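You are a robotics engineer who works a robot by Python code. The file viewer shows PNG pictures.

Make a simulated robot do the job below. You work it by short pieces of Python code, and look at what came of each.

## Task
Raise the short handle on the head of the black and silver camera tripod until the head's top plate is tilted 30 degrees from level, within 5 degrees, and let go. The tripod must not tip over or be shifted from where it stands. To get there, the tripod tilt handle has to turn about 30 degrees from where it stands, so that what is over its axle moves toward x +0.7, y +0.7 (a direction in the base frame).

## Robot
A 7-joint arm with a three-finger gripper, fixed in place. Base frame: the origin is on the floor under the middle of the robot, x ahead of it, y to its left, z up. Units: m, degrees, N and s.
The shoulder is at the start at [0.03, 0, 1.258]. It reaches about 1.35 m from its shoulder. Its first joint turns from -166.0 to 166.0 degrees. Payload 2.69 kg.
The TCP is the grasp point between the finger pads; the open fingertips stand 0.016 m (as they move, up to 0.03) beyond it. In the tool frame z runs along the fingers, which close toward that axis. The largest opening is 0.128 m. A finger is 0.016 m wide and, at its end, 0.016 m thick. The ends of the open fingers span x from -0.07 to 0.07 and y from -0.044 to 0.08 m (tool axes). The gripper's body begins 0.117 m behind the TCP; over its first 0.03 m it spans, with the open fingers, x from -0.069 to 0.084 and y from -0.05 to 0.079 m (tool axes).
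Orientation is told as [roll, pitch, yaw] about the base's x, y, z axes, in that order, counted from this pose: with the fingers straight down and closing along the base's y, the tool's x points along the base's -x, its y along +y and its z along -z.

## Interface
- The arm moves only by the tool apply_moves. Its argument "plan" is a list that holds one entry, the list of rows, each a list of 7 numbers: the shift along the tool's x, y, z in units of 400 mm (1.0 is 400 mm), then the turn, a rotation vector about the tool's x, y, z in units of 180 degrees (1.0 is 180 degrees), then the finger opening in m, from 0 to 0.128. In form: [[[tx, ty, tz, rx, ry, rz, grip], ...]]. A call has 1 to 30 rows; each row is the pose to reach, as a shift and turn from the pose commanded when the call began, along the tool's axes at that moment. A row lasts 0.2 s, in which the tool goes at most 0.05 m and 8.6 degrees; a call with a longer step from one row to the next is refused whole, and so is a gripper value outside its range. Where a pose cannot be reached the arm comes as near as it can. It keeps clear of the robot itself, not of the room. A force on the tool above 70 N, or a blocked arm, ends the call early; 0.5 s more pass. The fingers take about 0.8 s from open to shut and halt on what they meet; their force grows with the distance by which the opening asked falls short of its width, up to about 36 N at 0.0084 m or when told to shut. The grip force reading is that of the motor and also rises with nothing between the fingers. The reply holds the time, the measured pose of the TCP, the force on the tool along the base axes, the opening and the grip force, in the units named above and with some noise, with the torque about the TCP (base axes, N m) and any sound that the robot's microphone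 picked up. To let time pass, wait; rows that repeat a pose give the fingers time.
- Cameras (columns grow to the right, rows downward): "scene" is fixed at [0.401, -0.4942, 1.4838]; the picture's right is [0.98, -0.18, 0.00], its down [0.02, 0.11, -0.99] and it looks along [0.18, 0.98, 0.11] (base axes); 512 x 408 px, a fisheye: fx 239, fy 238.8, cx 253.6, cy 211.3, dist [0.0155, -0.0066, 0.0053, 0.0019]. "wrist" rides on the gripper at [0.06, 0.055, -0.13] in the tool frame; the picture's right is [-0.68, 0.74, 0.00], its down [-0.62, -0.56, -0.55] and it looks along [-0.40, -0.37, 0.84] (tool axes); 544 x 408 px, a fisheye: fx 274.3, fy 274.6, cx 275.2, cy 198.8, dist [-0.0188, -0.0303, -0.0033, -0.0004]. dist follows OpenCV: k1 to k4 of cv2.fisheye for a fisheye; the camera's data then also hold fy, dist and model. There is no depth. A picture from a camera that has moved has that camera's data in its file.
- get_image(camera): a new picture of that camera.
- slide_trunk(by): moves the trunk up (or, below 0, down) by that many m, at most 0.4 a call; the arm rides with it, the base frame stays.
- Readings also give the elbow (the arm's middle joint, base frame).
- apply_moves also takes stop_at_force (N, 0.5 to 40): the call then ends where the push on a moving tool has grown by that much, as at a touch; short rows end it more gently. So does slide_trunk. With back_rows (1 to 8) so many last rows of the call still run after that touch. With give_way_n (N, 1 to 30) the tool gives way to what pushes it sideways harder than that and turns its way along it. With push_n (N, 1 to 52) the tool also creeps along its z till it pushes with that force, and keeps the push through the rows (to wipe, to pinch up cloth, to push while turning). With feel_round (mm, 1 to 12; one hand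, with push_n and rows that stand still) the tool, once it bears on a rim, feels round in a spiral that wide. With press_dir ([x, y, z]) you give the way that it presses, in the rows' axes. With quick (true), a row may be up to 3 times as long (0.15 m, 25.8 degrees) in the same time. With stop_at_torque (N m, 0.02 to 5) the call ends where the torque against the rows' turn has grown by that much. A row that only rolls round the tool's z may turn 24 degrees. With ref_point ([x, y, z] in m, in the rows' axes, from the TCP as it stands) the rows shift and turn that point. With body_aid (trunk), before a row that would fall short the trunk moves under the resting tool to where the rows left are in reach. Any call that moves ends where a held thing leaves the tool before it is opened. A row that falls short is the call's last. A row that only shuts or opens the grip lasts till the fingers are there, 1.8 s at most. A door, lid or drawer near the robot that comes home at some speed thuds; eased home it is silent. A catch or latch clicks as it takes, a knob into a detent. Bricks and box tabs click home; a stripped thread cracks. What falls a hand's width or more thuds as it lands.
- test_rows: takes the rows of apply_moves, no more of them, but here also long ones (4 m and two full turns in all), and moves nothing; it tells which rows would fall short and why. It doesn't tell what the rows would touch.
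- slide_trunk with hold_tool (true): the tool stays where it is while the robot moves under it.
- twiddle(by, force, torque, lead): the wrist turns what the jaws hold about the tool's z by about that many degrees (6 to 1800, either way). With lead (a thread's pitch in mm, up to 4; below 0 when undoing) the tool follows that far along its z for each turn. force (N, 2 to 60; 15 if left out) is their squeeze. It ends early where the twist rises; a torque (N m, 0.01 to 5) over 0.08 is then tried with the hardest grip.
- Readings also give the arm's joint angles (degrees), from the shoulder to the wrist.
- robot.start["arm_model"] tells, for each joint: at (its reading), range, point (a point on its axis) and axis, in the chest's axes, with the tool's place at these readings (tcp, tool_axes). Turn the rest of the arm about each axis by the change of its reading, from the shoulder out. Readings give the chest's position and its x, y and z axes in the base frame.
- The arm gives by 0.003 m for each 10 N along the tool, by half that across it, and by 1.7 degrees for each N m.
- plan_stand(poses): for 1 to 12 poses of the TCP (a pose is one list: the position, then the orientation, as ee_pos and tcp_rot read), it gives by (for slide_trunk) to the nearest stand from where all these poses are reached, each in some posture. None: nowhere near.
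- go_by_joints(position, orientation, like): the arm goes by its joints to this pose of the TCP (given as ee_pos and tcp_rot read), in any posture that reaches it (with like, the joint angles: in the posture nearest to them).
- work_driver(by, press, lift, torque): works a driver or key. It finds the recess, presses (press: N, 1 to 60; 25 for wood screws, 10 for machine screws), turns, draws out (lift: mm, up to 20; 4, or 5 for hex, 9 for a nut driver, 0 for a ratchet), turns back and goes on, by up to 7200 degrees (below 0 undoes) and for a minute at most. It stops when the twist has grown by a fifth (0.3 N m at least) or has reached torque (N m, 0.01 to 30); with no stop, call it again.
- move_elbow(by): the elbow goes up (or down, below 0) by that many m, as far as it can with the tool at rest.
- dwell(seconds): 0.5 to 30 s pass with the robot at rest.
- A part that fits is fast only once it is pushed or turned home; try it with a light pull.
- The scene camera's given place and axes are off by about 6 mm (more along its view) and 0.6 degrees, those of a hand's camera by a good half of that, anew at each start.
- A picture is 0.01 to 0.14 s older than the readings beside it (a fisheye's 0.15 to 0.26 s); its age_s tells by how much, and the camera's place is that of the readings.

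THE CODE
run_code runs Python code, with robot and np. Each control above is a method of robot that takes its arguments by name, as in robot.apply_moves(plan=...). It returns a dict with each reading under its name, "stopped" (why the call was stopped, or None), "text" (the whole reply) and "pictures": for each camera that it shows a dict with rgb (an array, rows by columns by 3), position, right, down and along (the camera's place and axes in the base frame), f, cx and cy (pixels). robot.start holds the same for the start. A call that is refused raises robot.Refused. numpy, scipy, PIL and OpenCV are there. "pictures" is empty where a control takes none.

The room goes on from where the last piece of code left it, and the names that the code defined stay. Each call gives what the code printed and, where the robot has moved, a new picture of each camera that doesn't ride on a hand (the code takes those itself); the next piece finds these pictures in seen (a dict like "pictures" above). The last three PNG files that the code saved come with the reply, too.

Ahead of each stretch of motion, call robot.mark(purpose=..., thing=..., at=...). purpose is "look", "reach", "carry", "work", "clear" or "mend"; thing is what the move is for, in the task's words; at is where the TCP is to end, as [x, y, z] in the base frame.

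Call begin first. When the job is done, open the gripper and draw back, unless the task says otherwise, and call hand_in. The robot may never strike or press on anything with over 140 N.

Request:
begin()

```text
The code runs in /workdir/runs/start0.
clock: 0.0
ee_pos: [0.5899, 0.5135, 1.2241]
tcp_rot: [0.0, 0.0, 0.0]
ft_force: [0.2, -0.2, -0.5]
wrist_torque: [0.01, 0.01, 0.01]
gripper_width: 0.1279
gripper_force: 0.0
joint angles: [-42.6, 17.9, 20.5, 80.3, 0.0, 61.4, 42.5]
elbow: [0.2447, 0.2018, 1.7088]
trunk travel left (down, up): [-0.205, 0.145]
chest position: [0.0006, 0.0003, 1.2574]
chest axes: [[1.0, 0.0004, -0.0001], [-0.0004, 1.0, -0.0001], [0.0001, 0.0001, 1.0]]
at 0 s; pictures: scene
```

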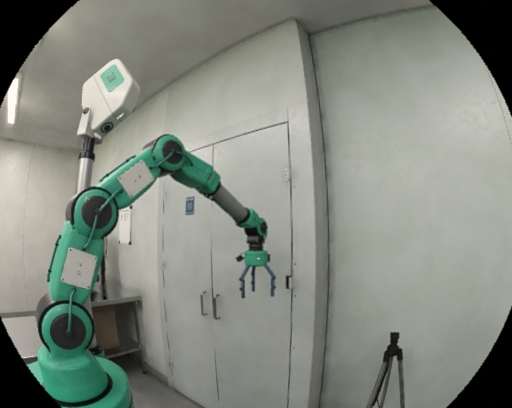

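```python
from PIL import Image
import cv2, json
print({k:v for k,v in robot.start.items() if k!='pictures'})
s=robot.get_image(camera='scene'); w=robot.get_image(camera='wrist')
S=s['pictures']['scene']; W=w['pictures']['wrist']
for P in (S,W): print({k:v for k,v in P.items() if k!='rgb'})
Image.fromarray(S['rgb'][310:408,345:445]).resize((1000,980),Image.BICUBIC).save('s.png')
Image.fromarray(W['rgb']).resize((1088,816),Image.BICUBIC).save('w.png')
```

```text
{'stopped': None, 'text': 'clock: 0.0\nee_pos: [0.5899, 0.5135, 1.2241]\ntcp_rot: [0.0, 0.0, 0.0]\nft_force: [0.2, -0.2, -0.5]\nwrist_torque: [0.01, 0.01, 0.01]\ngripper_width: 0.1279\ngripper_force: 0.0\njoint angles: [-42.6, 17.9, 20.5, 80.3, 0.0, 61.4, 42.5]\nelbow: [0.2447, 0.2018, 1.7088]\ntrunk travel left (down, up): [-0.205, 0.145]\nchest position: [0.0006, 0.0003, 1.2574]\nchest axes: [[1.0, 0.0004, -0.0001], [-0.0004, 1.0, -0.0001], [0.0001, 0.0001, 1.0]]', 'clock': 0.0, 'ee_pos': [0.5899, 0.5135, 1.2241], 'tcp_rot': [0.0, 0.0, 0.0], 'ft_force': [0.2, -0.2, -0.5], 'wrist_torque': [0.01, 0.01, 0.01], 'gripper_width': 0.1279, 'gripper_force': 0.0, 'joint angles': [-42.6, 17.9, 20.5, 80.3, 0.0, 61.4, 42.5], 'elbow': [0.2447, 0.2018, 1.7088], 'trunk travel left (down, up)': [-0.205, 0.145], 'chest position': [0.0006, 0.0003, 1.2574], 'chest axes': [[1.0, 0.0004, -0.0001], [-0.0004, 1.0, -0.0001], [0.0001, 0.0001, 1.0]], 'arm_model': {'at': [-42.55, 17.92, 20.46, 80.25, 0.0, 61.37, 42.53], 'range': [[-164.0, 164.0], [-84.0, 118.0], [-26.0, 95.0], [2.0, 147.0], [-164.0, 164.0], [-115.0, 115.0], [-172.0, 172.0]], 'point': [[0.0299, -0.0001, -0.1777], [0.0299, -0.0001, 0.0003], [0.0923, 0.0572, 0.2625], [0.2443, 0.1967, 0.4507], [0.3655, 0.308, 0.4122], [0.5892, 0.5133, 0.2464], [0.5892, 0.5133, 0.1764]], 'axis':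 [[0.0001, 0.0001, -1.0], [-0.6763, 0.7366, 0.0], [-0.6763, 0.7366, 0.0], [-0.6763, 0.7366, 0.0], [0.6466, 0.5936, -0.4791], [-0.6763, 0.7366, 0.0], [0.0001, 0.0001, -1.0]], 'slides': [False, False, False, False, False, False, False], 'tcp': [0.5892, 0.5134, -0.0336], 'tool_axes': [[-1.0, -0.0005, -0.0001], [-0.0005, 1.0, 0.0001], [0.0001, 0.0001, -1.0]]}}
{'position': array([ 0.401 , -0.4942,  1.4838]), 'right': array([ 0.9843, -0.1766,  0.    ]), 'down': array([ 0.0198,  0.1106, -0.9937]), 'along': array([0.1754, 0.9781, 0.1124]), 'f': 239.0, 'cx': 253.6, 'cy': 211.3, 'fy': 238.8, 'dist': array([ 0.0155, -0.0066,  0.0053,  0.0019]), 'model': 'fisheye', 'age_s': 0.205}
{'position': array([0.529 , 0.5675, 1.3525]), 'right': array([6.769e-01, 7.361e-01, 6.000e-04]), 'down': array([ 0.6156, -0.5664,  0.5479]), 'along': array([ 0.4037, -0.3704, -0.8366]), 'f': 274.3, 'cx': 275.2, 'cy': 198.8, 'fy': 274.6, 'dist': array([-0.0188, -0.0303, -0.0033, -0.0004]), 'model': 'fisheye', 'age_s': 0.177}
at 0 s; pictures: s.png, w.png
```

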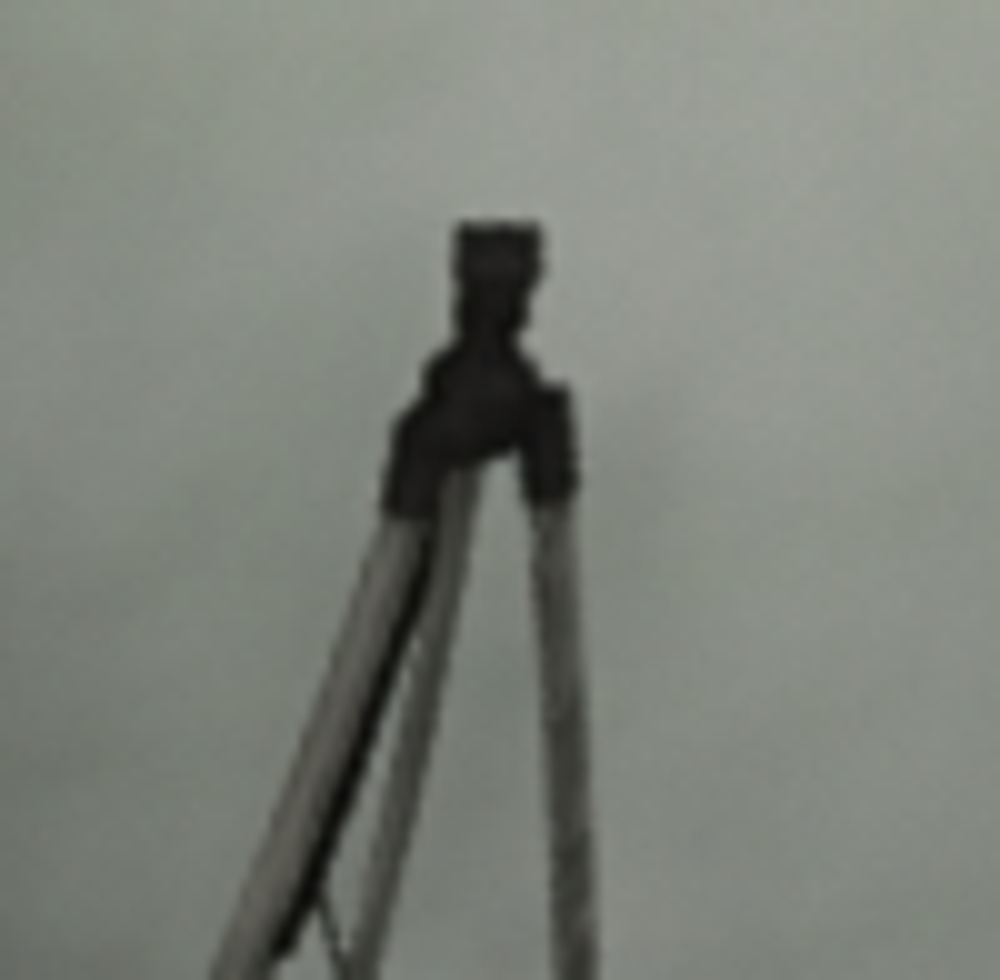

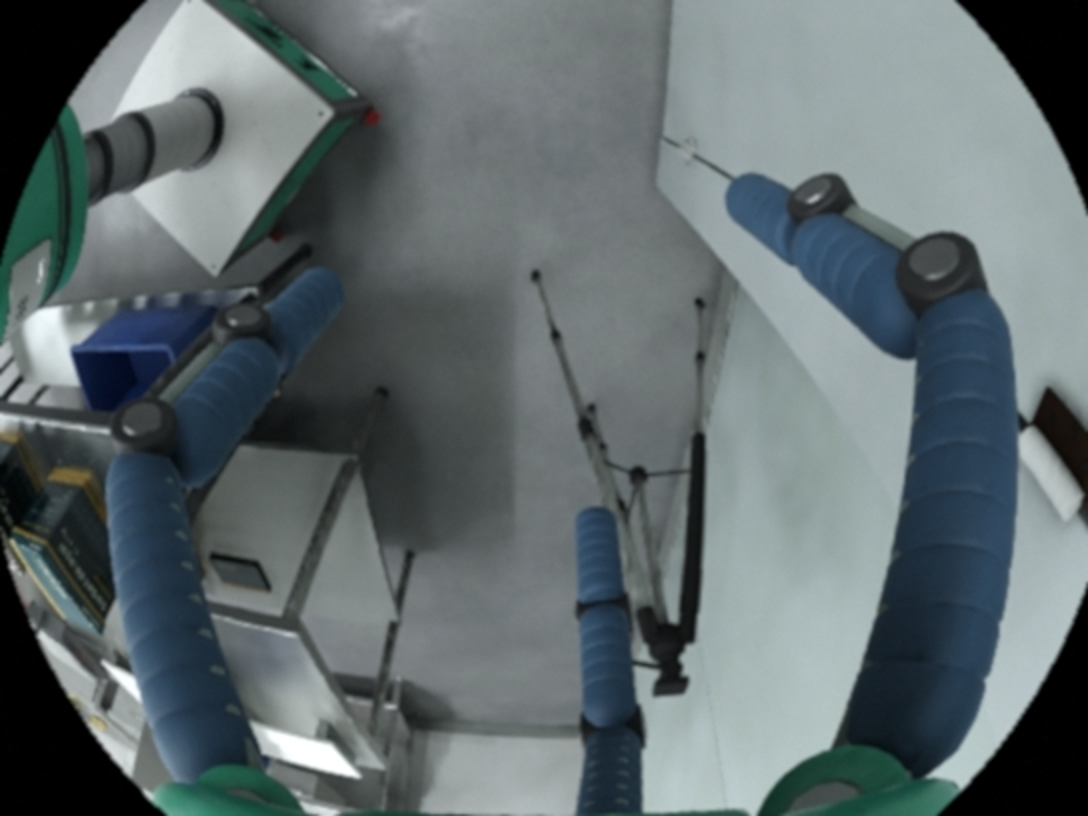

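```python
from scipy.spatial.transform import Rotation as Rot
def ray(P,u,v):
    K=np.array([[P['f'],0,P['cx']],[0,P['fy'],P['cy']],[0,0,1]])
    x=(u-P['cx'])/P['f']; y=(v-P['cy'])/P['fy']
    td=np.hypot(x,y); t=td; k=P['dist']
    for i in range(30):
        t=td/(1+k[0]*t**2+k[1]*t**4+k[2]*t**6+k[3]*t**8)
    d=np.sin(t)*(x*P['right']+y*P['down'])/td+np.cos(t)*P['along']
    return np.array(P['position']),d/np.linalg.norm(d)
def proj(P,X):
    X=np.atleast_2d(X)-P['position']
    x=X@P['right'];y=X@P['down'];z=X@P['along']
    r=np.hypot(x,y);t=np.arctan2(r,z);k=P['dist']
    td=t*(1+k[0]*t**2+k[1]*t**4+k[2]*t**6+k[3]*t**8)
    return np.c_[P['cx']+P['f']*td*x/r,P['cy']+P['fy']*td*y/r]
def tri(rs):
    A=np.zeros((3,3));b=np.zeros(3)
    for o,d in rs:
        M=np.eye(3)-np.outer(d,d);A+=M;b+=M@o
    X=np.linalg.solve(A,b)
    return X,[float(np.linalg.norm(np.cross(X-o,d))) for o,d in rs]
def avg(cam,n=8):
    Ps=[robot.get_image(camera=cam)['pictures'][cam] for i in range(n)]
    P=dict(Ps[-1]); P['rgb']=np.mean([p['rgb'].astype(float) for p in Ps],0)
    for k in ('position','right','down','along'): P[k]=np.mean([p[k] for p in Ps],0)
    return P
def crop(P,u0,v0,u1,v1,name,sc=10,gam=0.6,pts=None,grid=10):
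    a=P['rgb'][v0:v1,u0:u1].astype(float)
    a=(255*(a/255)**gam).astype(np.uint8)
    a=cv2.resize(a,None,fx=sc,fy=sc,interpolation=cv2.INTER_CUBIC)
    for u in range((u0//grid+1)*grid,u1,grid):
        x=int((u-u0+.5)*sc); cv2.line(a,(x,0),(x,10),(255,0,0),1); cv2.putText(a,str(u),(x-15,24),0,.45,(255,0,0),1)
    for v in range((v0//grid+1)*grid,v1,grid):
        y=int((v-v0+.5)*sc); cv2.line(a,(0,y),(10,y),(255,0,0),1); cv2.putText(a,str(v),(12,y+5),0,.45,(255,0,0),1)
    if pts is not None:
        for u,v in pts: cv2.circle(a,(int((u-u0+.5)*sc),int((v-v0+.5)*sc)),2,(255,255,0),-1)
    Image.fromarray(a).save(name)
S0=avg('scene');W0=avg('wrist')
crop(S0,370,322,420,372,'s.png',20);crop(W0,305,300,360,355,'w.png',18)
print(tri([ray(S0,394.4,332.3),ray(W0,335.5,343)]))
for uv in [(267.5,137),(349.5,151),(295,204)]:
    o,d=ray(W0,*uv);print(o-d*o[2]/d[2])
```

```text
(array([1.12329179, 0.24149026, 1.05274244]), [0.019153884237210095, 0.019153884237210175])
[0.87087435 0.19978776 0.        ]
[1.22707035 0.47943229 0.        ]
[ 1.28916265e+00  3.06851825e-02 -2.22044605e-16]
at 0 s; pictures: s.png, w.png
```

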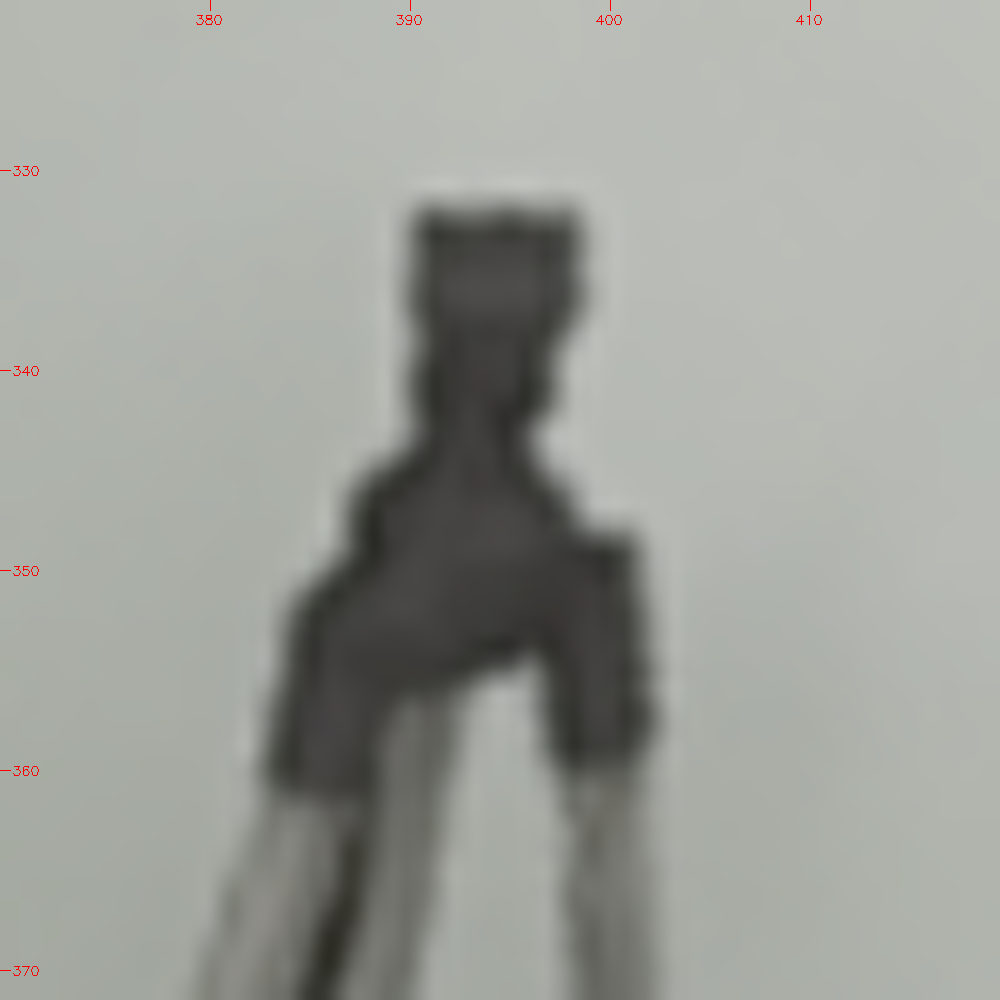

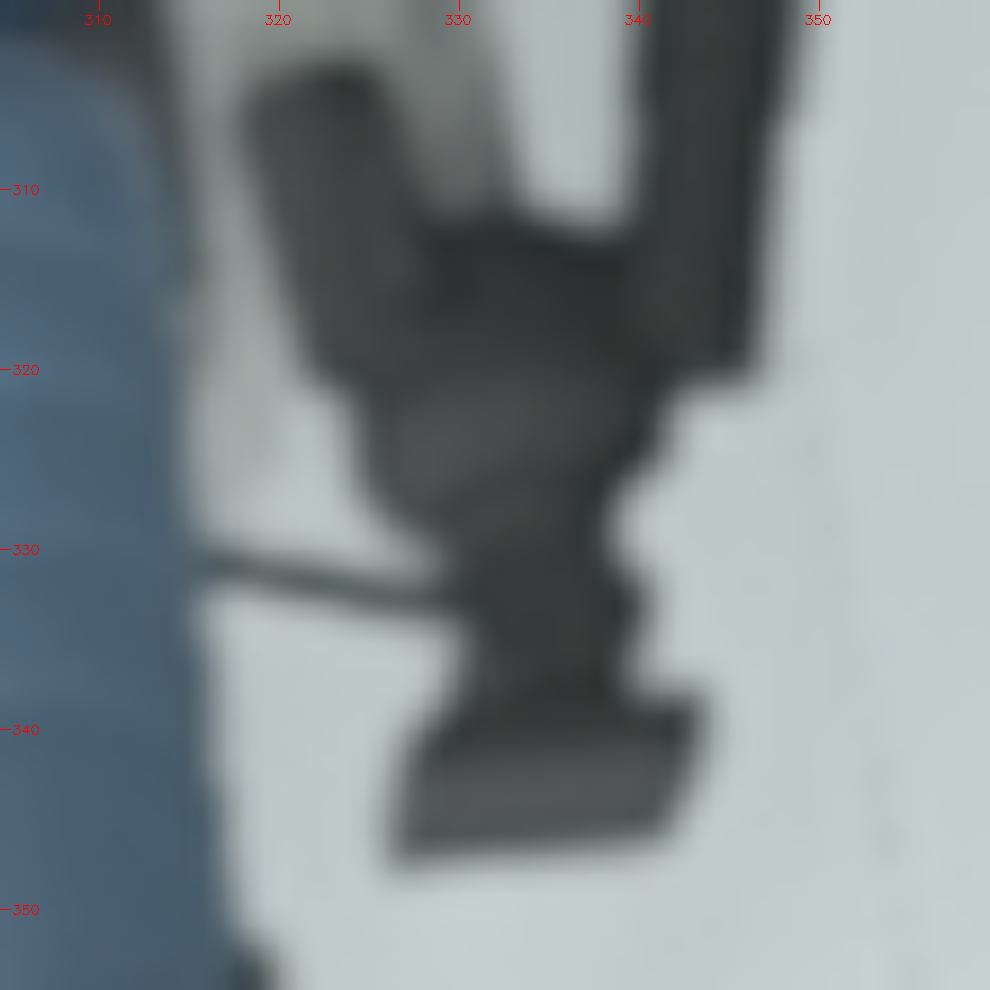

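```python
np.set_printoptions(precision=4,suppress=True)
h=np.array([1,1,0])/2**.5; dax=np.array([1,-1,0])/2**.5; Z=np.array([0,0,1.])
C=np.array([1.127,0.238,0])
def onplane(P,uv,p0,n):
    o,d=ray(P,*uv); return o+d*((p0-o)@n)/(d@n)
for uv in [(334.5,344),(335,334),(329,333),(316,331),(303,329)]:
    X=onplane(W0,uv,C,dax); print(uv,X,(X-C)@h)
for uv in [(394.3,334.8),(393.5,341)]:
    X=onplane(S0,uv,C,h); print(uv,X,(X-C)@dax)
print('wall',[onplane(W0,uv,np.zeros(3),Z) for uv in [(336,5),(329,93),(362,133),(352,210)]])
print(proj(S0,[[0.5899,0.5135+.072,1.2241-.016],[0.5899+.062,0.5135-.036,1.208],[0.5899-.062,0.5135-.036,1.208]]))
crop(S0,225,240,295,310,'s.png',14,1,pts=proj(S0,[[0.5899,0.5135+.072,1.2241-.016],[0.5899+.062,0.5135-.036,1.208],[0.5899-.062,0.5135-.036,1.208]]))
R00=np.diag([-1.,1,-1])
def Rof(rpy): return Rot.from_euler('xyz',rpy,degrees=True).as_matrix()@R00
def rpyof(R): return Rot.from_matrix(R@R00.T).as_euler('xyz',degrees=True)
def Rside(p,h=h):
    d=np.cross(h,Z); p=np.radians(p); z=np.cos(p)*d-np.sin(p)*Z; x=-h; return np.c_[x,np.cross(z,x),z]
cur_p=np.array(robot.start['ee_pos']); cur_R=Rof([0,0,0])
def rows_of(poses,p0=None,R0=None):
    p0=cur_p if p0 is None else p0; R0=cur_R if R0 is None else R0
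    return [[*map(float,R0.T@(p-p0)/0.4),*map(float,Rot.from_matrix(R0.T@R).as_rotvec()/np.pi),float(g)] for p,R,g in poses]
def line(p1,R1,g0,g1,n,p0=None,R0=None,ease=True):
    p0=cur_p if p0 is None else p0; R0=cur_R if R0 is None else R0
    rv=Rot.from_matrix(R0.T@R1).as_rotvec(); out=[]
    for i in range(1,n+1):
        t=i/n; s=(3*t*t-2*t**3) if ease else t
        out.append((p0+(p1-p0)*s,R0@Rot.from_rotvec(rv*s).as_matrix(),g0+(g1-g0)*s))
    return out
G=np.array([1.045,0.155,1.02])
for p in (0,15,30):
    R1=Rside(p); p1=G-R1[:,2]*0.2
    ps=line(p1,R1,.128,.128,18)+line(G,R1,.128,.128,5,p1,R1,False)
    A=np.array([1.127,.238,1.03])
    for a in (10,20,30):
        Q=Rot.from_rotvec(-dax*np.radians(a)).as_matrix(); ps.append((A+Q@(G-A),Q@R1,.128))
    print(p,ps[-1][0],robot.test_rows(plan=[rows_of(ps)])['text'])
```

```text
(334.5, 344) [1.1222 0.2332 1.0333] -0.006719678538523949
(335, 334) [1.126  0.237  1.0016] -0.0014109752863792038
(329, 333) [1.1145 0.2255 0.9973] -0.017621370487017955
(316, 331) [1.0898 0.2008 0.9891] -0.052625465879781994
(303, 329) [1.0651 0.1761 0.9816] -0.08747625129982316
(394.3, 334.8) [1.1286 0.2364 1.0605] 0.002223845518138978
(393.5, 341) [1.1287 0.2363 1.0312] 0.0023800383084891133
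wall [array([0.571 , 0.9204, 0.    ]), array([0.9001, 0.5913, 0.    ]), array([1.1867, 0.596 , 0.    ]), array([1.5676, 0.2649, 0.    ])]
[[252.5737 297.1949]
 [271.3858 302.4438]
 [242.3303 303.9117]]
0 [1.0525 0.1625 1.0797] every row is in reach
15 [1.0525 0.1625 1.0797] every row is in reach
30 [1.0525 0.1625 1.0797] every row is in reach
at 0 s; pictures: scene, s.png
```

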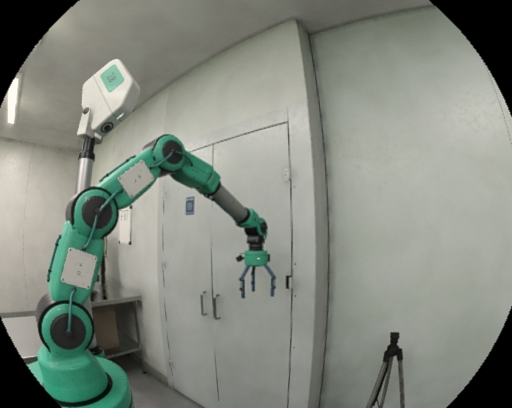

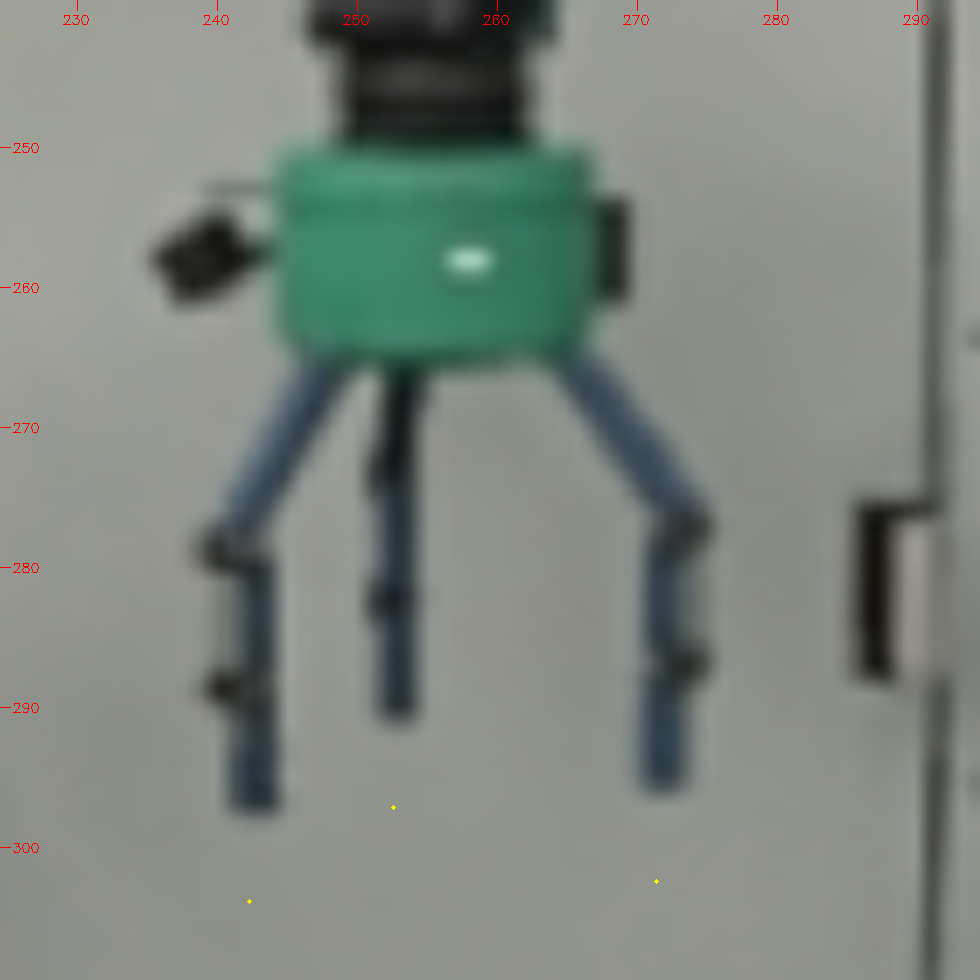

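```python
def go(ps,**kw):
    global cur_p,cur_R,last
    last=robot.apply_moves(plan=[rows_of(ps)],**kw)
    if last['stopped'] is None: cur_p,cur_R=ps[-1][0].copy(),ps[-1][1].copy()
    else: cur_p,cur_R=np.array(last['ee_pos']),Rof(last['tcp_rot'])
    print(last['text']); print('cmd',cur_p,rpyof(cur_R)); return last
G=np.array([1.05,0.161,0.978]); R1=Rside(25); p1=G-R1[:,2]*0.15
robot.mark(purpose='reach',thing='tripod tilt handle',at=p1.tolist())
go(line(p1,R1,.128,.085,16))
W1=avg('wrist');W1=avg('wrist')
crop(W1,0,0,544,408,'w.png',2,0.8,grid=50)
```

```text
clock: 3.7
ee_pos: [0.9532, 0.2571, 1.04]
tcp_rot: [-65.0, -0.2, 45.0]
ft_force: [0.5, 0.5, -0.4]
wrist_torque: [0.01, 0.0, 0.06]
gripper_width: 0.0858
gripper_force: 0.1
joint angles: [-30.3, 45.6, 26.7, 63.2, -81.6, 62.3, 40.3]
elbow: [0.4387, 0.2393, 1.4922]
joints allow a turn about the tool's z of: [140.0, -210.0]
trunk travel left (down, up): [-0.205, 0.145]
chest position: [0.0005, 0.0003, 1.2574]
chest axes: [[1.0, 0.0004, 0.0], [-0.0004, 1.0, -0.0001], [0.0, 0.0001, 1.0]]
cmd [0.9539 0.2571 1.0414] [-65.   0.  45.]
at 4 s; pictures: scene, w.png
```

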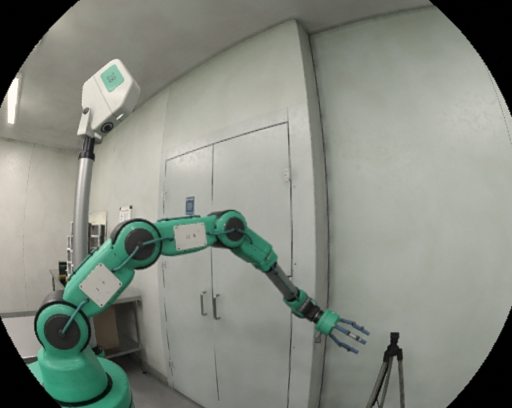

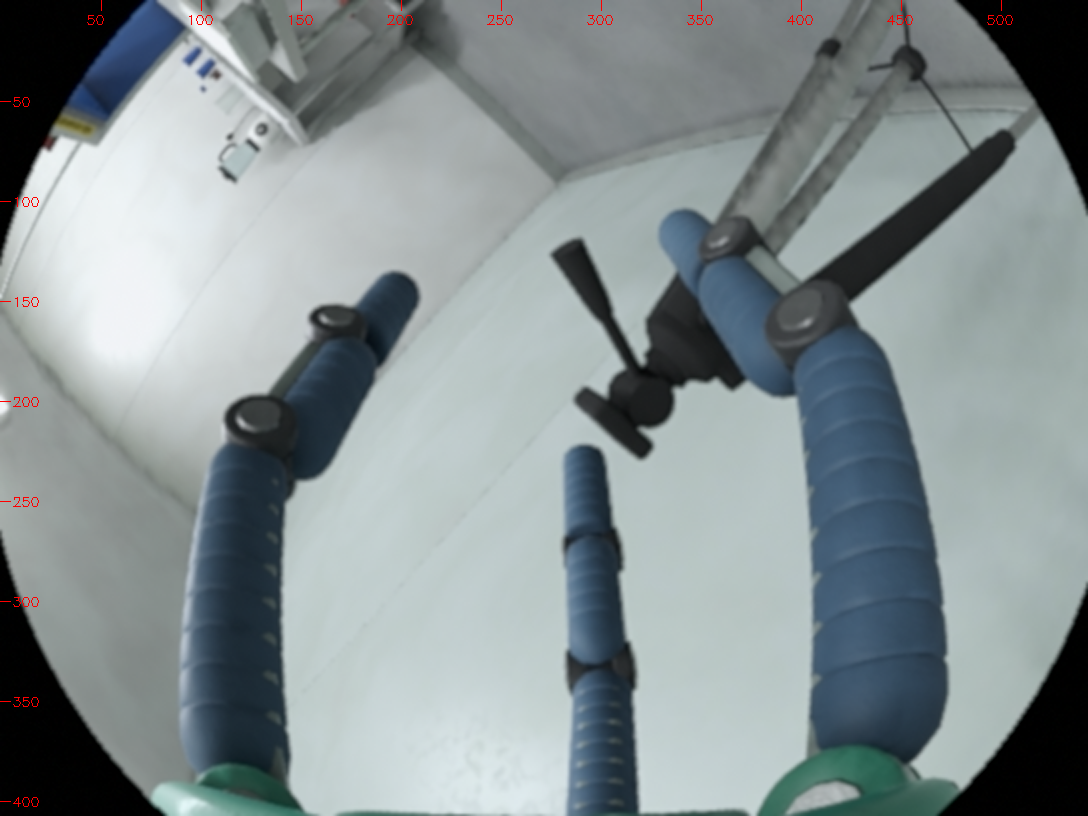

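```python
def rect(P,name,C=C,h=h,off=0,s0=-.13,s1=.05,z0=.94,z1=1.07,ppm=6000,gam=0.55):
    d=np.cross(h,Z)
    ss=np.arange(s0,s1,1/ppm); zz=np.arange(z1,z0,-1/ppm)
    SS,ZZ=np.meshgrid(ss,zz); X=C*[1,1,0]+off*d+SS[...,None]*h+ZZ[...,None]*Z
    uv=proj(P,X.reshape(-1,3)).reshape(*SS.shape,2).astype(np.float32)
    a=cv2.remap(P['rgb'].astype(np.float32),uv[...,0],uv[...,1],cv2.INTER_CUBIC)
    a=(255*(np.clip(a,0,255)/255)**gam).astype(np.uint8)
    for s in np.arange(np.ceil(s0*100),s1*100):
        x=int((s/100-s0)*ppm); cv2.putText(a,str(int(s*10)),(x-12,14),0,.45,(255,0,0),1)
        for z in np.arange(np.ceil(z0*100),z1*100):
            y=int((z1-z/100)*ppm); cv2.circle(a,(x,y),1,(255,0,0),-1); cv2.putText(a,str(int(z*10)),(2,y+4),0,.45,(255,0,0),1)
    Image.fromarray(a).save(name)
rect(W1,'r1.png'); rect(W0,'r0.png'); crop(W1,260,105,380,240,'w.png',8)
print(W1['position'])
```

```text
[0.8109 0.3139 1.0455]
at 4 s; pictures: r1.png, r0.png, w.png
```

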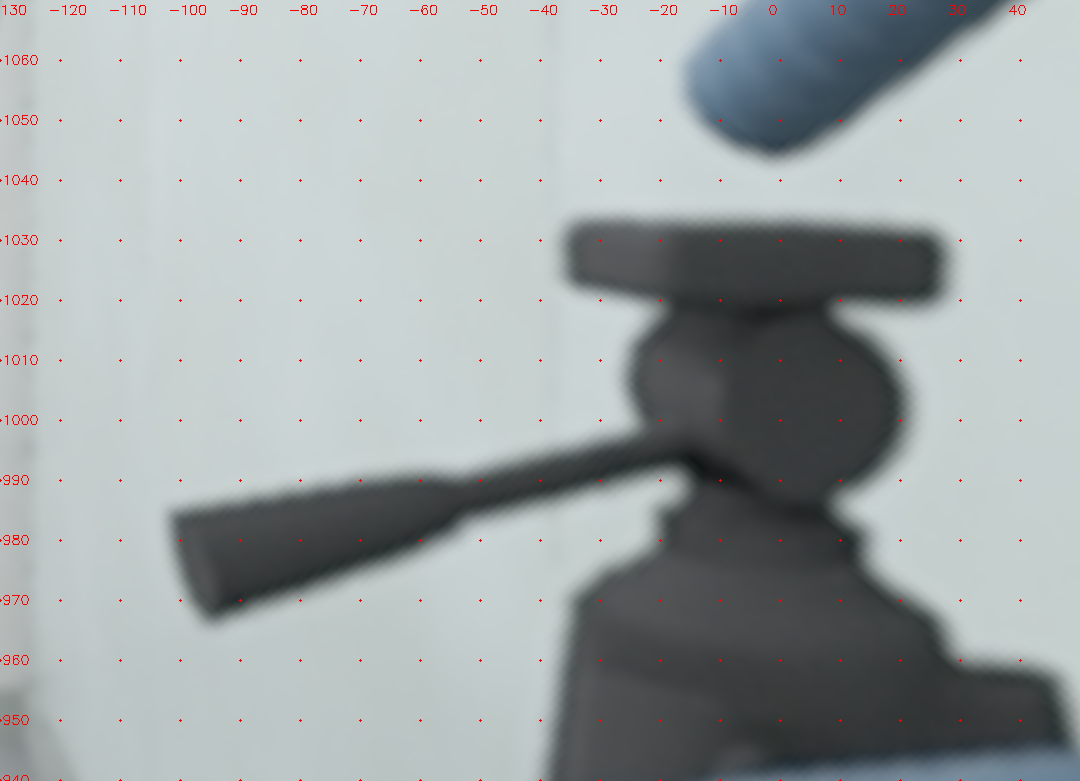

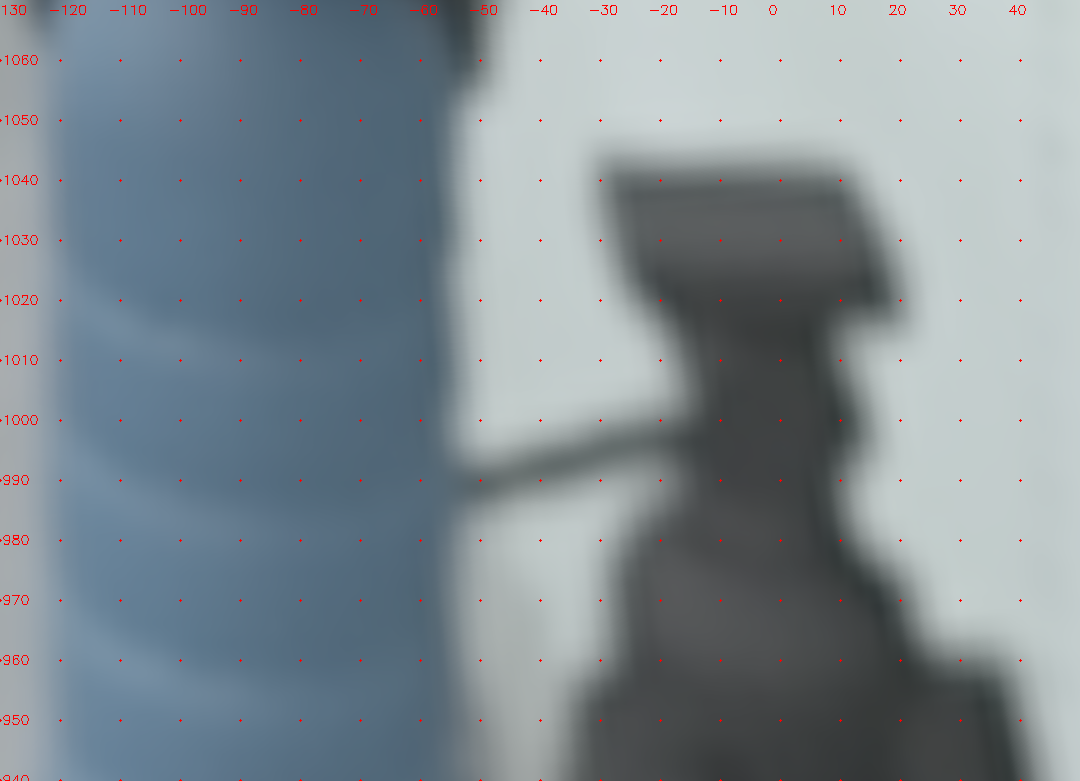

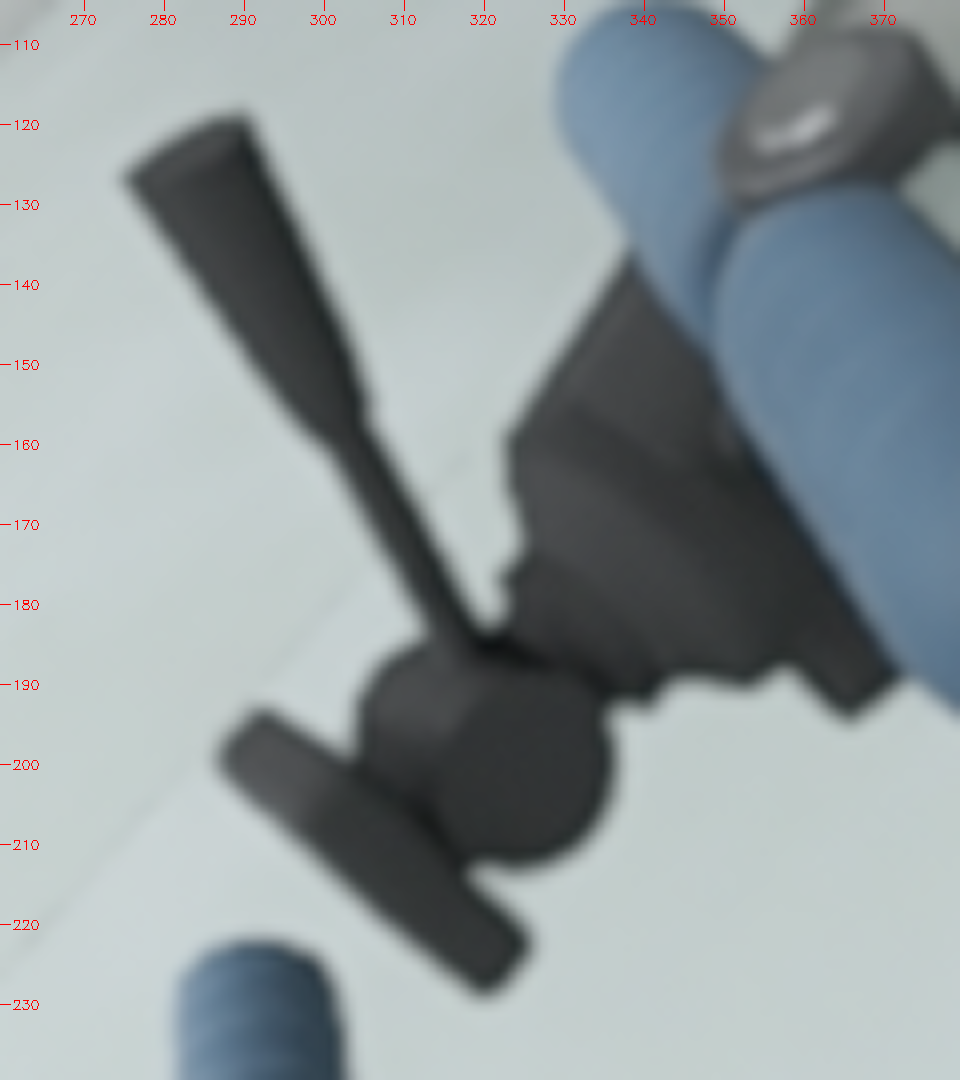

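```python
def Rgrasp(p,slope,h=h):
    d=np.cross(h,Z); return Rot.from_rotvec(d*np.radians(slope)).as_matrix()@Rside(p,h)
A=C-0.002*h+1.003*Z
R2=Rgrasp(10,16); print(R2)
G=A+R2[:,0]*0.075-R2[:,1]*0.005
p2=G-R2[:,2]*0.055
robot.mark(purpose='reach',thing='tripod tilt handle',at=p2.tolist())
go(line(p2,R2,.085,.06,7))
W2=avg('wrist');W2=avg('wrist')
crop(W2,0,0,544,408,'w.png',2,0.8,grid=50); rect(W2,'r2.png')
```

```text
[[-0.6797  0.0692  0.7302]
 [-0.6797  0.3147 -0.6625]
 [-0.2756 -0.9467 -0.1669]]
clock: 5.7
ee_pos: [1.0342, 0.2203, 0.9955]
tcp_rot: [-80.0, -15.7, 45.2]
ft_force: [-0.1, 0.0, 1.5]
wrist_torque: [0.01, 0.06, 0.02]
gripper_width: 0.0614
gripper_force: 0.1
joint angles: [-26.9, 57.9, 28.1, 50.1, -98.5, 68.5, 62.0]
elbow: [0.4844, 0.2333, 1.3783]
joints allow a turn about the tool's z of: [120.0, -230.0]
trunk travel left (down, up): [-0.205, 0.145]
chest position: [0.0005, 0.0001, 1.2575]
chest axes: [[1.0, 0.0004, 0.0001], [-0.0004, 1.0, 0.0], [-0.0001, 0.0, 1.0]]
cmd [1.0341 0.2205 0.9962] [-80. -16.  45.]
at 6 s; pictures: scene, w.png, r2.png
```

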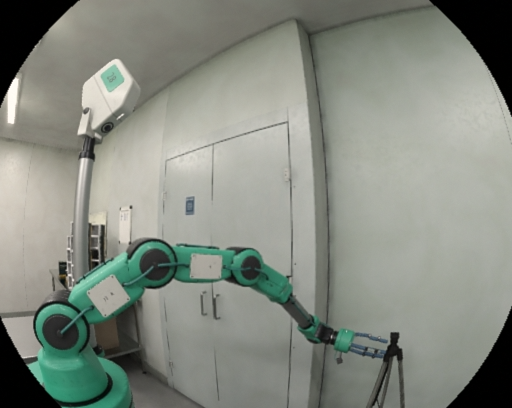

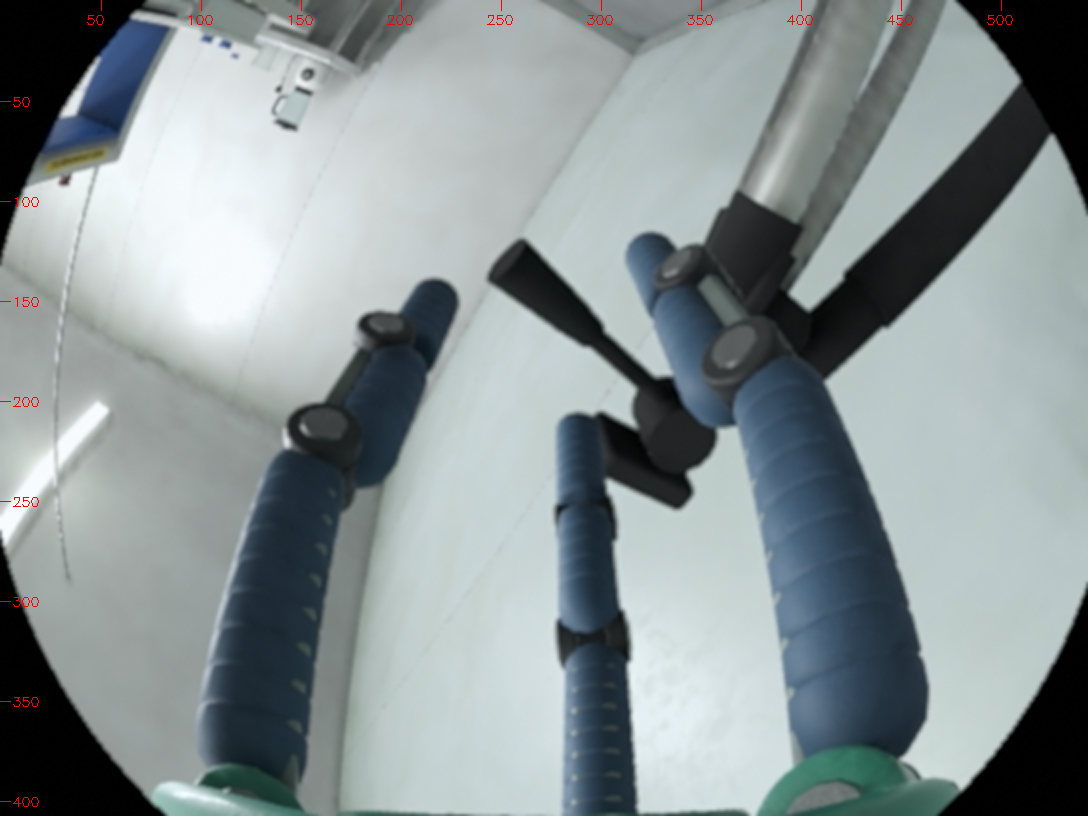

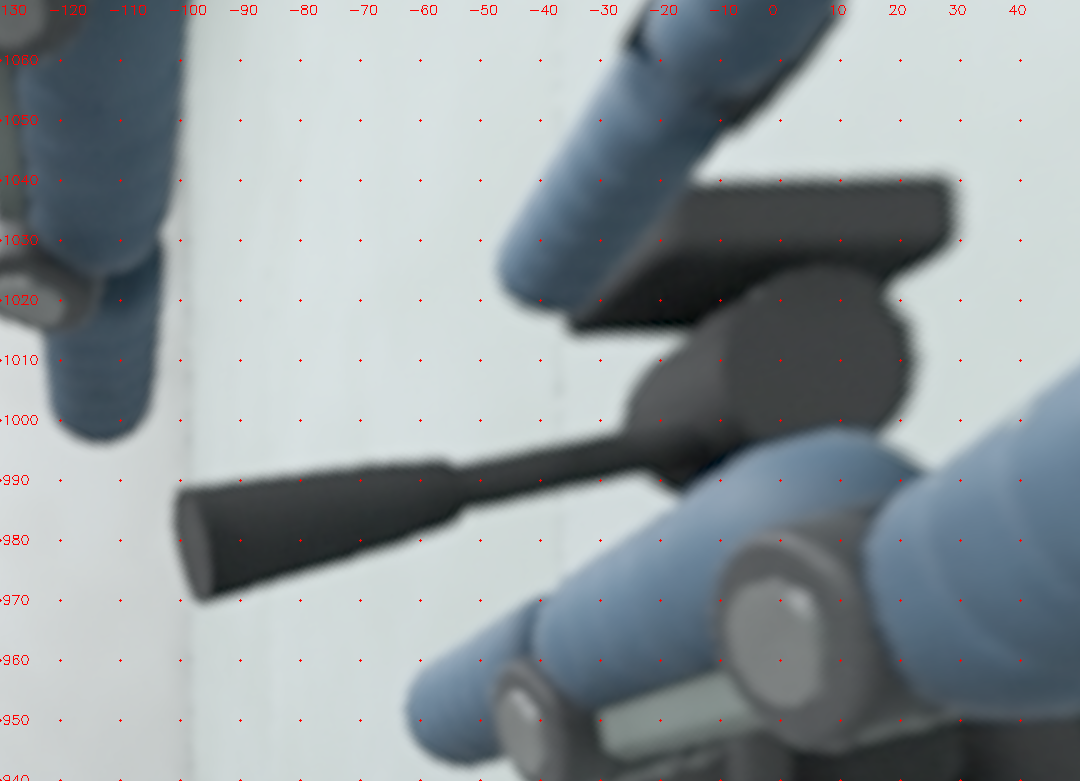

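```python
from scipy.optimize import least_squares
from scipy.spatial import ConvexHull
from scipy import ndimage as ndi
def edges(P,box,blue=False):
    a=P['rgb']; g=a[...,1] if not blue else a[...,0]
    gs=ndi.gaussian_filter(g,0.6); gy,gx=np.gradient(gs); m=np.hypot(gx,gy)
    out=[]; u0,v0,u1,v1=box
    smp=lambda im,u,v: float(ndi.map_coordinates(im,[[v],[u]],order=1)[0])
    for v in range(v0,v1):
        for u in range(u0,u1):
            if m[v,u]<20: continue
            nx,ny=gx[v,u]/m[v,u],gy[v,u]/m[v,u]
            du,dv=(1,0) if abs(nx)>abs(ny) else (0,1)
            l,c,r=m[v-dv,u-du],m[v,u],m[v+dv,u+du]
            if c<l or c<=r: continue
            o=.5*(l-r)/(l-2*c+r); U,V=u+o*du,v+o*dv
            ins=[smp(a[...,k],U-2.5*nx,V-2.5*ny) for k in range(3)]; ou=smp(a[...,0],U+3*nx,V+3*ny)
            if ou<150: continue
            isb=ins[2]-ins[0]>10
            if isb==blue: out.append((U,V))
    return np.array(out)
ang=np.linspace(0,2*np.pi,32,endpoint=False)
def circ(c,a,b,r): return c+r*(np.outer(np.cos(ang),a)+np.outer(np.sin(ang),b))
names='ax ay az yaw tilt dr dl pl pw pz0 pz1 ps slope hyaw hoff hz rr c0 c1 r0 r1'.split()
x0=dict(ax=1125.6,ay=236.6,az=1003,yaw=43,tilt=0,dr=15,dl=12,pl=21,pw=15,pz0=18,pz1=28,ps=0,slope=15,hyaw=0,hoff=0,hz=0,rr=3,c0=54,c1=98,r0=5,r1=9)
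def frame(m):
    y=np.radians(m['yaw']); hh=np.array([np.cos(y),np.sin(y),0]); d=np.cross(hh,Z)
    Q=Rot.from_rotvec(-d*np.radians(m['tilt'])).as_matrix(); f=Q@hh; u=Q@Z
    s=np.radians(m['slope']); hy=np.radians(m['hyaw'])
    e=(-np.cos(s)*f-np.sin(s)*u)*np.cos(hy)+np.sin(hy)*d
    A=np.array([m['ax'],m['ay'],m['az']]); return A,f,d,u,e,A+m['hoff']*d+m['hz']*u
def prims(m):
    A,f,d,u,e,B=frame(m); a=np.cross(e,d);a/=np.linalg.norm(a);b=np.cross(e,a)
    return [x/1000 for x in [np.r_[circ(A+m['dl']*d,f,u,m['dr']),circ(A-m['dl']*d,f,u,m['dr'])],
      np.array([A+(m['ps']+i*m['pl'])*f+j*m['pw']*d+k*u for i in(-1,1) for j in(-1,1) for k in(m['pz0'],m['pz1'])]),
      np.r_[circ(B,a,b,m['rr']),circ(B+m['c0']*e,a,b,m['rr'])],
      np.r_[circ(B+m['c0']*e,a,b,m['r0']),circ(B+m['c1']*e,a,b,m['r1'])]]]
def sdpoly(uv,E):
    p=uv[ConvexHull(uv).vertices]; q=np.roll(p,-1,0); e=q-p
    w=E[:,None]-p[None]; t=np.clip((w*e).sum(-1)/(e*e).sum(-1),0,1)
    dd=np.linalg.norm(w-t[...,None]*e,axis=-1).min(1)
    ins=((e[:,0]*w[...,1]-e[:,1]*w[...,0])>=0).all(1)
    return np.where(ins,-dd,dd)
def sd(P,m,E): return np.min([sdpoly(proj(P,X),E) for X in prims(m)],0)
# nominal camera in tool frame
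Rc0=R00.T@np.c_[W0['right'],W0['down'],W0['along']]; tc0=R00.T@(W0['position']-np.array(robot.start['ee_pos'])); print(Rc0,tc0)
def fixcam(P,c):
    Rw=np.c_[P['right'],P['down'],P['along']]; Rt=Rw@Rc0.T
    Rn=Rw@Rot.from_rotvec(np.radians(c[3:])).as_matrix()
    Q=dict(P); Q.update(position=P['position']+Rt@np.array(c[:3])/1000,right=Rn[:,0],down=Rn[:,1],along=Rn[:,2]); return Q
WT=dict(W0); WT.update(position=tc0,right=Rc0[:,0],down=Rc0[:,1],along=Rc0[:,2])
views=[(W0,(317,328,350,352)),(W1,(268,112,345,235)),(W2,(238,112,365,260))]
Es=[]
for P,b in views:
    E=edges(P,b); E=E[np.abs(sd(P,x0,E))<5]; Es.append(E)
Es[1]=Es[1][~((Es[1][:,0]>319)&(Es[1][:,1]<195))]
Es[0]=Es[0][~((Es[0][:,0]>324)&(Es[0][:,1]<331))]
# fingertips: circle fit to the far half of each tip
fa=np.radians([90,-30,210]); tips=[]
for P,gw,zt in ((W0,.1279,.008),(W1,.0858,.016),(W2,.0614,.02)):
    row=[]
    for a in fa:
        c=np.array([np.cos(a)*(gw/2+.008),np.sin(a)*(gw/2+.008),zt]); uv=proj(WT,c)[0]; dv=proj(WT,c+[0,0,.005])[0]-uv; dv/=np.linalg.norm(dv)
        E=edges(P,(int(uv[0])-22,int(uv[1])-22,int(uv[0])+22,int(uv[1])+22),True)
        s=(E-uv)@dv; E=E[s>s.max()-10]
        D=np.array([ray(WT,*e)[1] for e in E]); n=np.linalg.lstsq(D,np.ones(len(D)),rcond=None)[0]
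        al=np.arccos(1/np.linalg.norm(n)); n/=np.linalg.norm(n)
        row.append((proj(WT,tc0+n)[0],al)); print(gw,uv,row[-1][0],'r',np.sin(al)*np.linalg.norm(c-tc0),len(E))
    tips.append(row)
def res(v,usef=True):
    m=dict(zip(names,v)); c=v[len(names):len(names)+6]; fz=v[len(names)+6:]
    r=[sd(fixcam(P,c),m,E)/s for (P,b),E,s in zip(views,Es,(1.5,1,1))]
    r.append(c[:3]/2.5); r.append(c[3:]/0.35); r.append(np.array([m['hyaw']/.5,m['hoff']/.5,m['hz']/1]))
    Wc=fixcam(WT,c)
    for row,gw,zt in zip(tips,(.1279,.0858,.0614),fz[:3]):
        for (uv,al),a in zip(row,fa):
            R_=gw/2+fz[3]/1000; r.append((proj(Wc,[np.cos(a)*R_,np.sin(a)*R_,zt/1000])[0]-uv)/(0.7 if usef else 100))
    r.append(np.array([(fz[0]-8)/1,(fz[3]-8)/1]))
    return np.concatenate(r)
for usef in (False,True):
    v0=np.r_[[x0[k] for k in names],np.zeros(6),8,16,20,8]
    f=least_squares(lambda d:res(v0+d,usef),np.zeros(len(v0)),loss='soft_l1',max_nfev=40); v=v0+f.x
    M=dict(zip(names,v)); cam=v[len(names):len(names)+6]
    print({k:round(float(x),1) for k,x in M.items()},cam,v[-4:],np.sqrt(np.mean(f.fun**2)))
def overlay(P,m,box,name,E=None):
    P=fixcam(P,cam); pts=[]
    for X in prims(m):
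        uv=proj(P,X); p=uv[ConvexHull(uv).vertices]
        for a,b in zip(p,np.roll(p,-1,0)):
            pts+=list(np.linspace(a,b,max(2,int(np.linalg.norm(a-b)))))
    crop(P,*box,name,6,pts=pts)
overlay(W1,M,(255,105,380,240),'o1.png');overlay(W2,M,(225,105,380,265),'o2.png')
```

```text
[[-0.6769 -0.6156 -0.4037]
 [ 0.7361 -0.5664 -0.3704]
 [-0.0006 -0.5479  0.8366]] [ 0.0609  0.054  -0.1284]
0.1279 [377.8548 109.1618] [366.8711  92.9607] r 0.0033424190620106623 23
Traceback (most recent call last):
  File "code7", line 66, in <module>
    s=(E-uv)@dv; E=E[s>s.max()-10]
       ~^~~
ValueError: operands could not be broadcast together with shapes (0,) (2,)
at 6 s; pictures: none, as the robot has not moved
```

```python
def fedges(P,box):
    a=P['rgb']; g=a[...,0]
    gs=ndi.gaussian_filter(g,0.7); gy,gx=np.gradient(gs); m=np.hypot(gx,gy)
    out=[]; u0,v0,u1,v1=box
    smp=lambda im,u,v: float(ndi.map_coordinates(im,[[v],[u]],order=1)[0]); bl=a[...,2]-a[...,0]
    for v in range(v0,v1):
        for u in range(u0,u1):
            if m[v,u]<6: continue
            nx,ny=gx[v,u]/m[v,u],gy[v,u]/m[v,u]
            du,dv=(1,0) if abs(nx)>abs(ny) else (0,1)
            l,c,r=m[v-dv,u-du],m[v,u],m[v+dv,u+du]
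            if c<l or c<=r: continue
            o=.5*(l-r)/(l-2*c+r); U,V=u+o*du,v+o*dv
            if smp(bl,U-3*nx,V-3*ny)>18 and smp(bl,U+4*nx,V+4*ny)<16 and smp(g,U+4*nx,V+4*ny)>75: out.append((U,V))
    return np.array(out)
tips=[]; tE=[]
for P,gw,zt in ((W0,.1279,.008),(W1,.0858,.016),(W2,.0614,.02)):
    row=[];EE=[]
    for a in fa:
        c=np.array([np.cos(a)*(gw/2+.008),np.sin(a)*(gw/2+.008),zt]); uv=proj(WT,c)[0]; dv=proj(WT,c+[0,0,.005])[0]-uv; dv/=np.linalg.norm(dv)
        E=fedges(P,(int(uv[0])-25,int(uv[1])-25,int(uv[0])+25,int(uv[1])+25))
        s=(E-uv)@dv; E=E[s>s.max()-11]; EE+=list(E)
        D=np.array([ray(WT,*e)[1] for e in E]); n=np.linalg.lstsq(D,np.ones(len(D)),rcond=None)[0]
        al=np.arccos(1/np.linalg.norm(n)); n/=np.linalg.norm(n)
        row.append((proj(WT,tc0+n)[0],al)); print(gw,uv,row[-1][0],'r',np.sin(al)*np.linalg.norm(c-tc0),len(E)); EE.append(uv)
    tips.append(row);tE.append(EE)
crop(W2,180,100,360,240,'t.png',6,pts=tE[2])
def res(v,usef=True):
    m=dict(zip(names,v)); c=v[len(names):len(names)+6]; fz=v[len(names)+6:]
    r=[sd(fixcam(P,c),m,E)/s for (P,b),E,s in zip(views,Es,(1.5,1,1))]
    r.append(c[:3]/2.5); r.append(c[3:]/0.35); r.append(np.array([m['hyaw']/.5,m['hoff']/.5,m['hz']/1]))
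    Wc=fixcam(WT,c)
    for row,gw,zt in zip(tips,(.1279,.0858,.0614),fz[:3]):
        for (uv,al),a in zip(row,fa):
            R_=gw/2+fz[3]/1000; r.append((proj(Wc,[np.cos(a)*R_,np.sin(a)*R_,zt/1000])[0]-uv)/(0.7 if usef else 100))
    r.append(np.array([(fz[0]-8)/2,(fz[3]-8)/1]))
    return np.concatenate(r)
for usef in (False,True):
    v0=np.r_[[x0[k] for k in names],np.zeros(6),8,16,20,8]
    f=least_squares(lambda d:res(v0+d,usef),np.zeros(len(v0)),loss='soft_l1',max_nfev=40); v=v0+f.x
    M=dict(zip(names,v)); cam=v[len(names):len(names)+6]
    print({k:round(float(x),1) for k,x in M.items()},cam,v[-4:],np.sqrt(np.mean(f.fun**2)),f.fun[-20:])
def overlay(P,m,box,name,E=None):
    P=fixcam(P,cam); pts=[]
    for X in prims(m):
        uv=proj(P,X); p=uv[ConvexHull(uv).vertices]
        for a,b in zip(p,np.roll(p,-1,0)):
            pts+=list(np.linspace(a,b,max(2,int(np.linalg.norm(a-b)))))
    crop(P,*box,name,6,pts=pts)
overlay(W1,M,(255,105,380,240),'o1.png');overlay(W2,M,(225,105,380,265),'o2.png')
```

```text
0.1279 [377.8548 109.1618] [375.727   99.6735] r 0.007442107652460284 33
Traceback (most recent call last):
  File "code8", line 23, in <module>
    s=(E-uv)@dv; E=E[s>s.max()-11]; EE+=list(E)
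       ~^~~
ValueError: operands could not be broadcast together with shapes (0,) (2,)
at 6 s; pictures: none, as the robot has not moved
```

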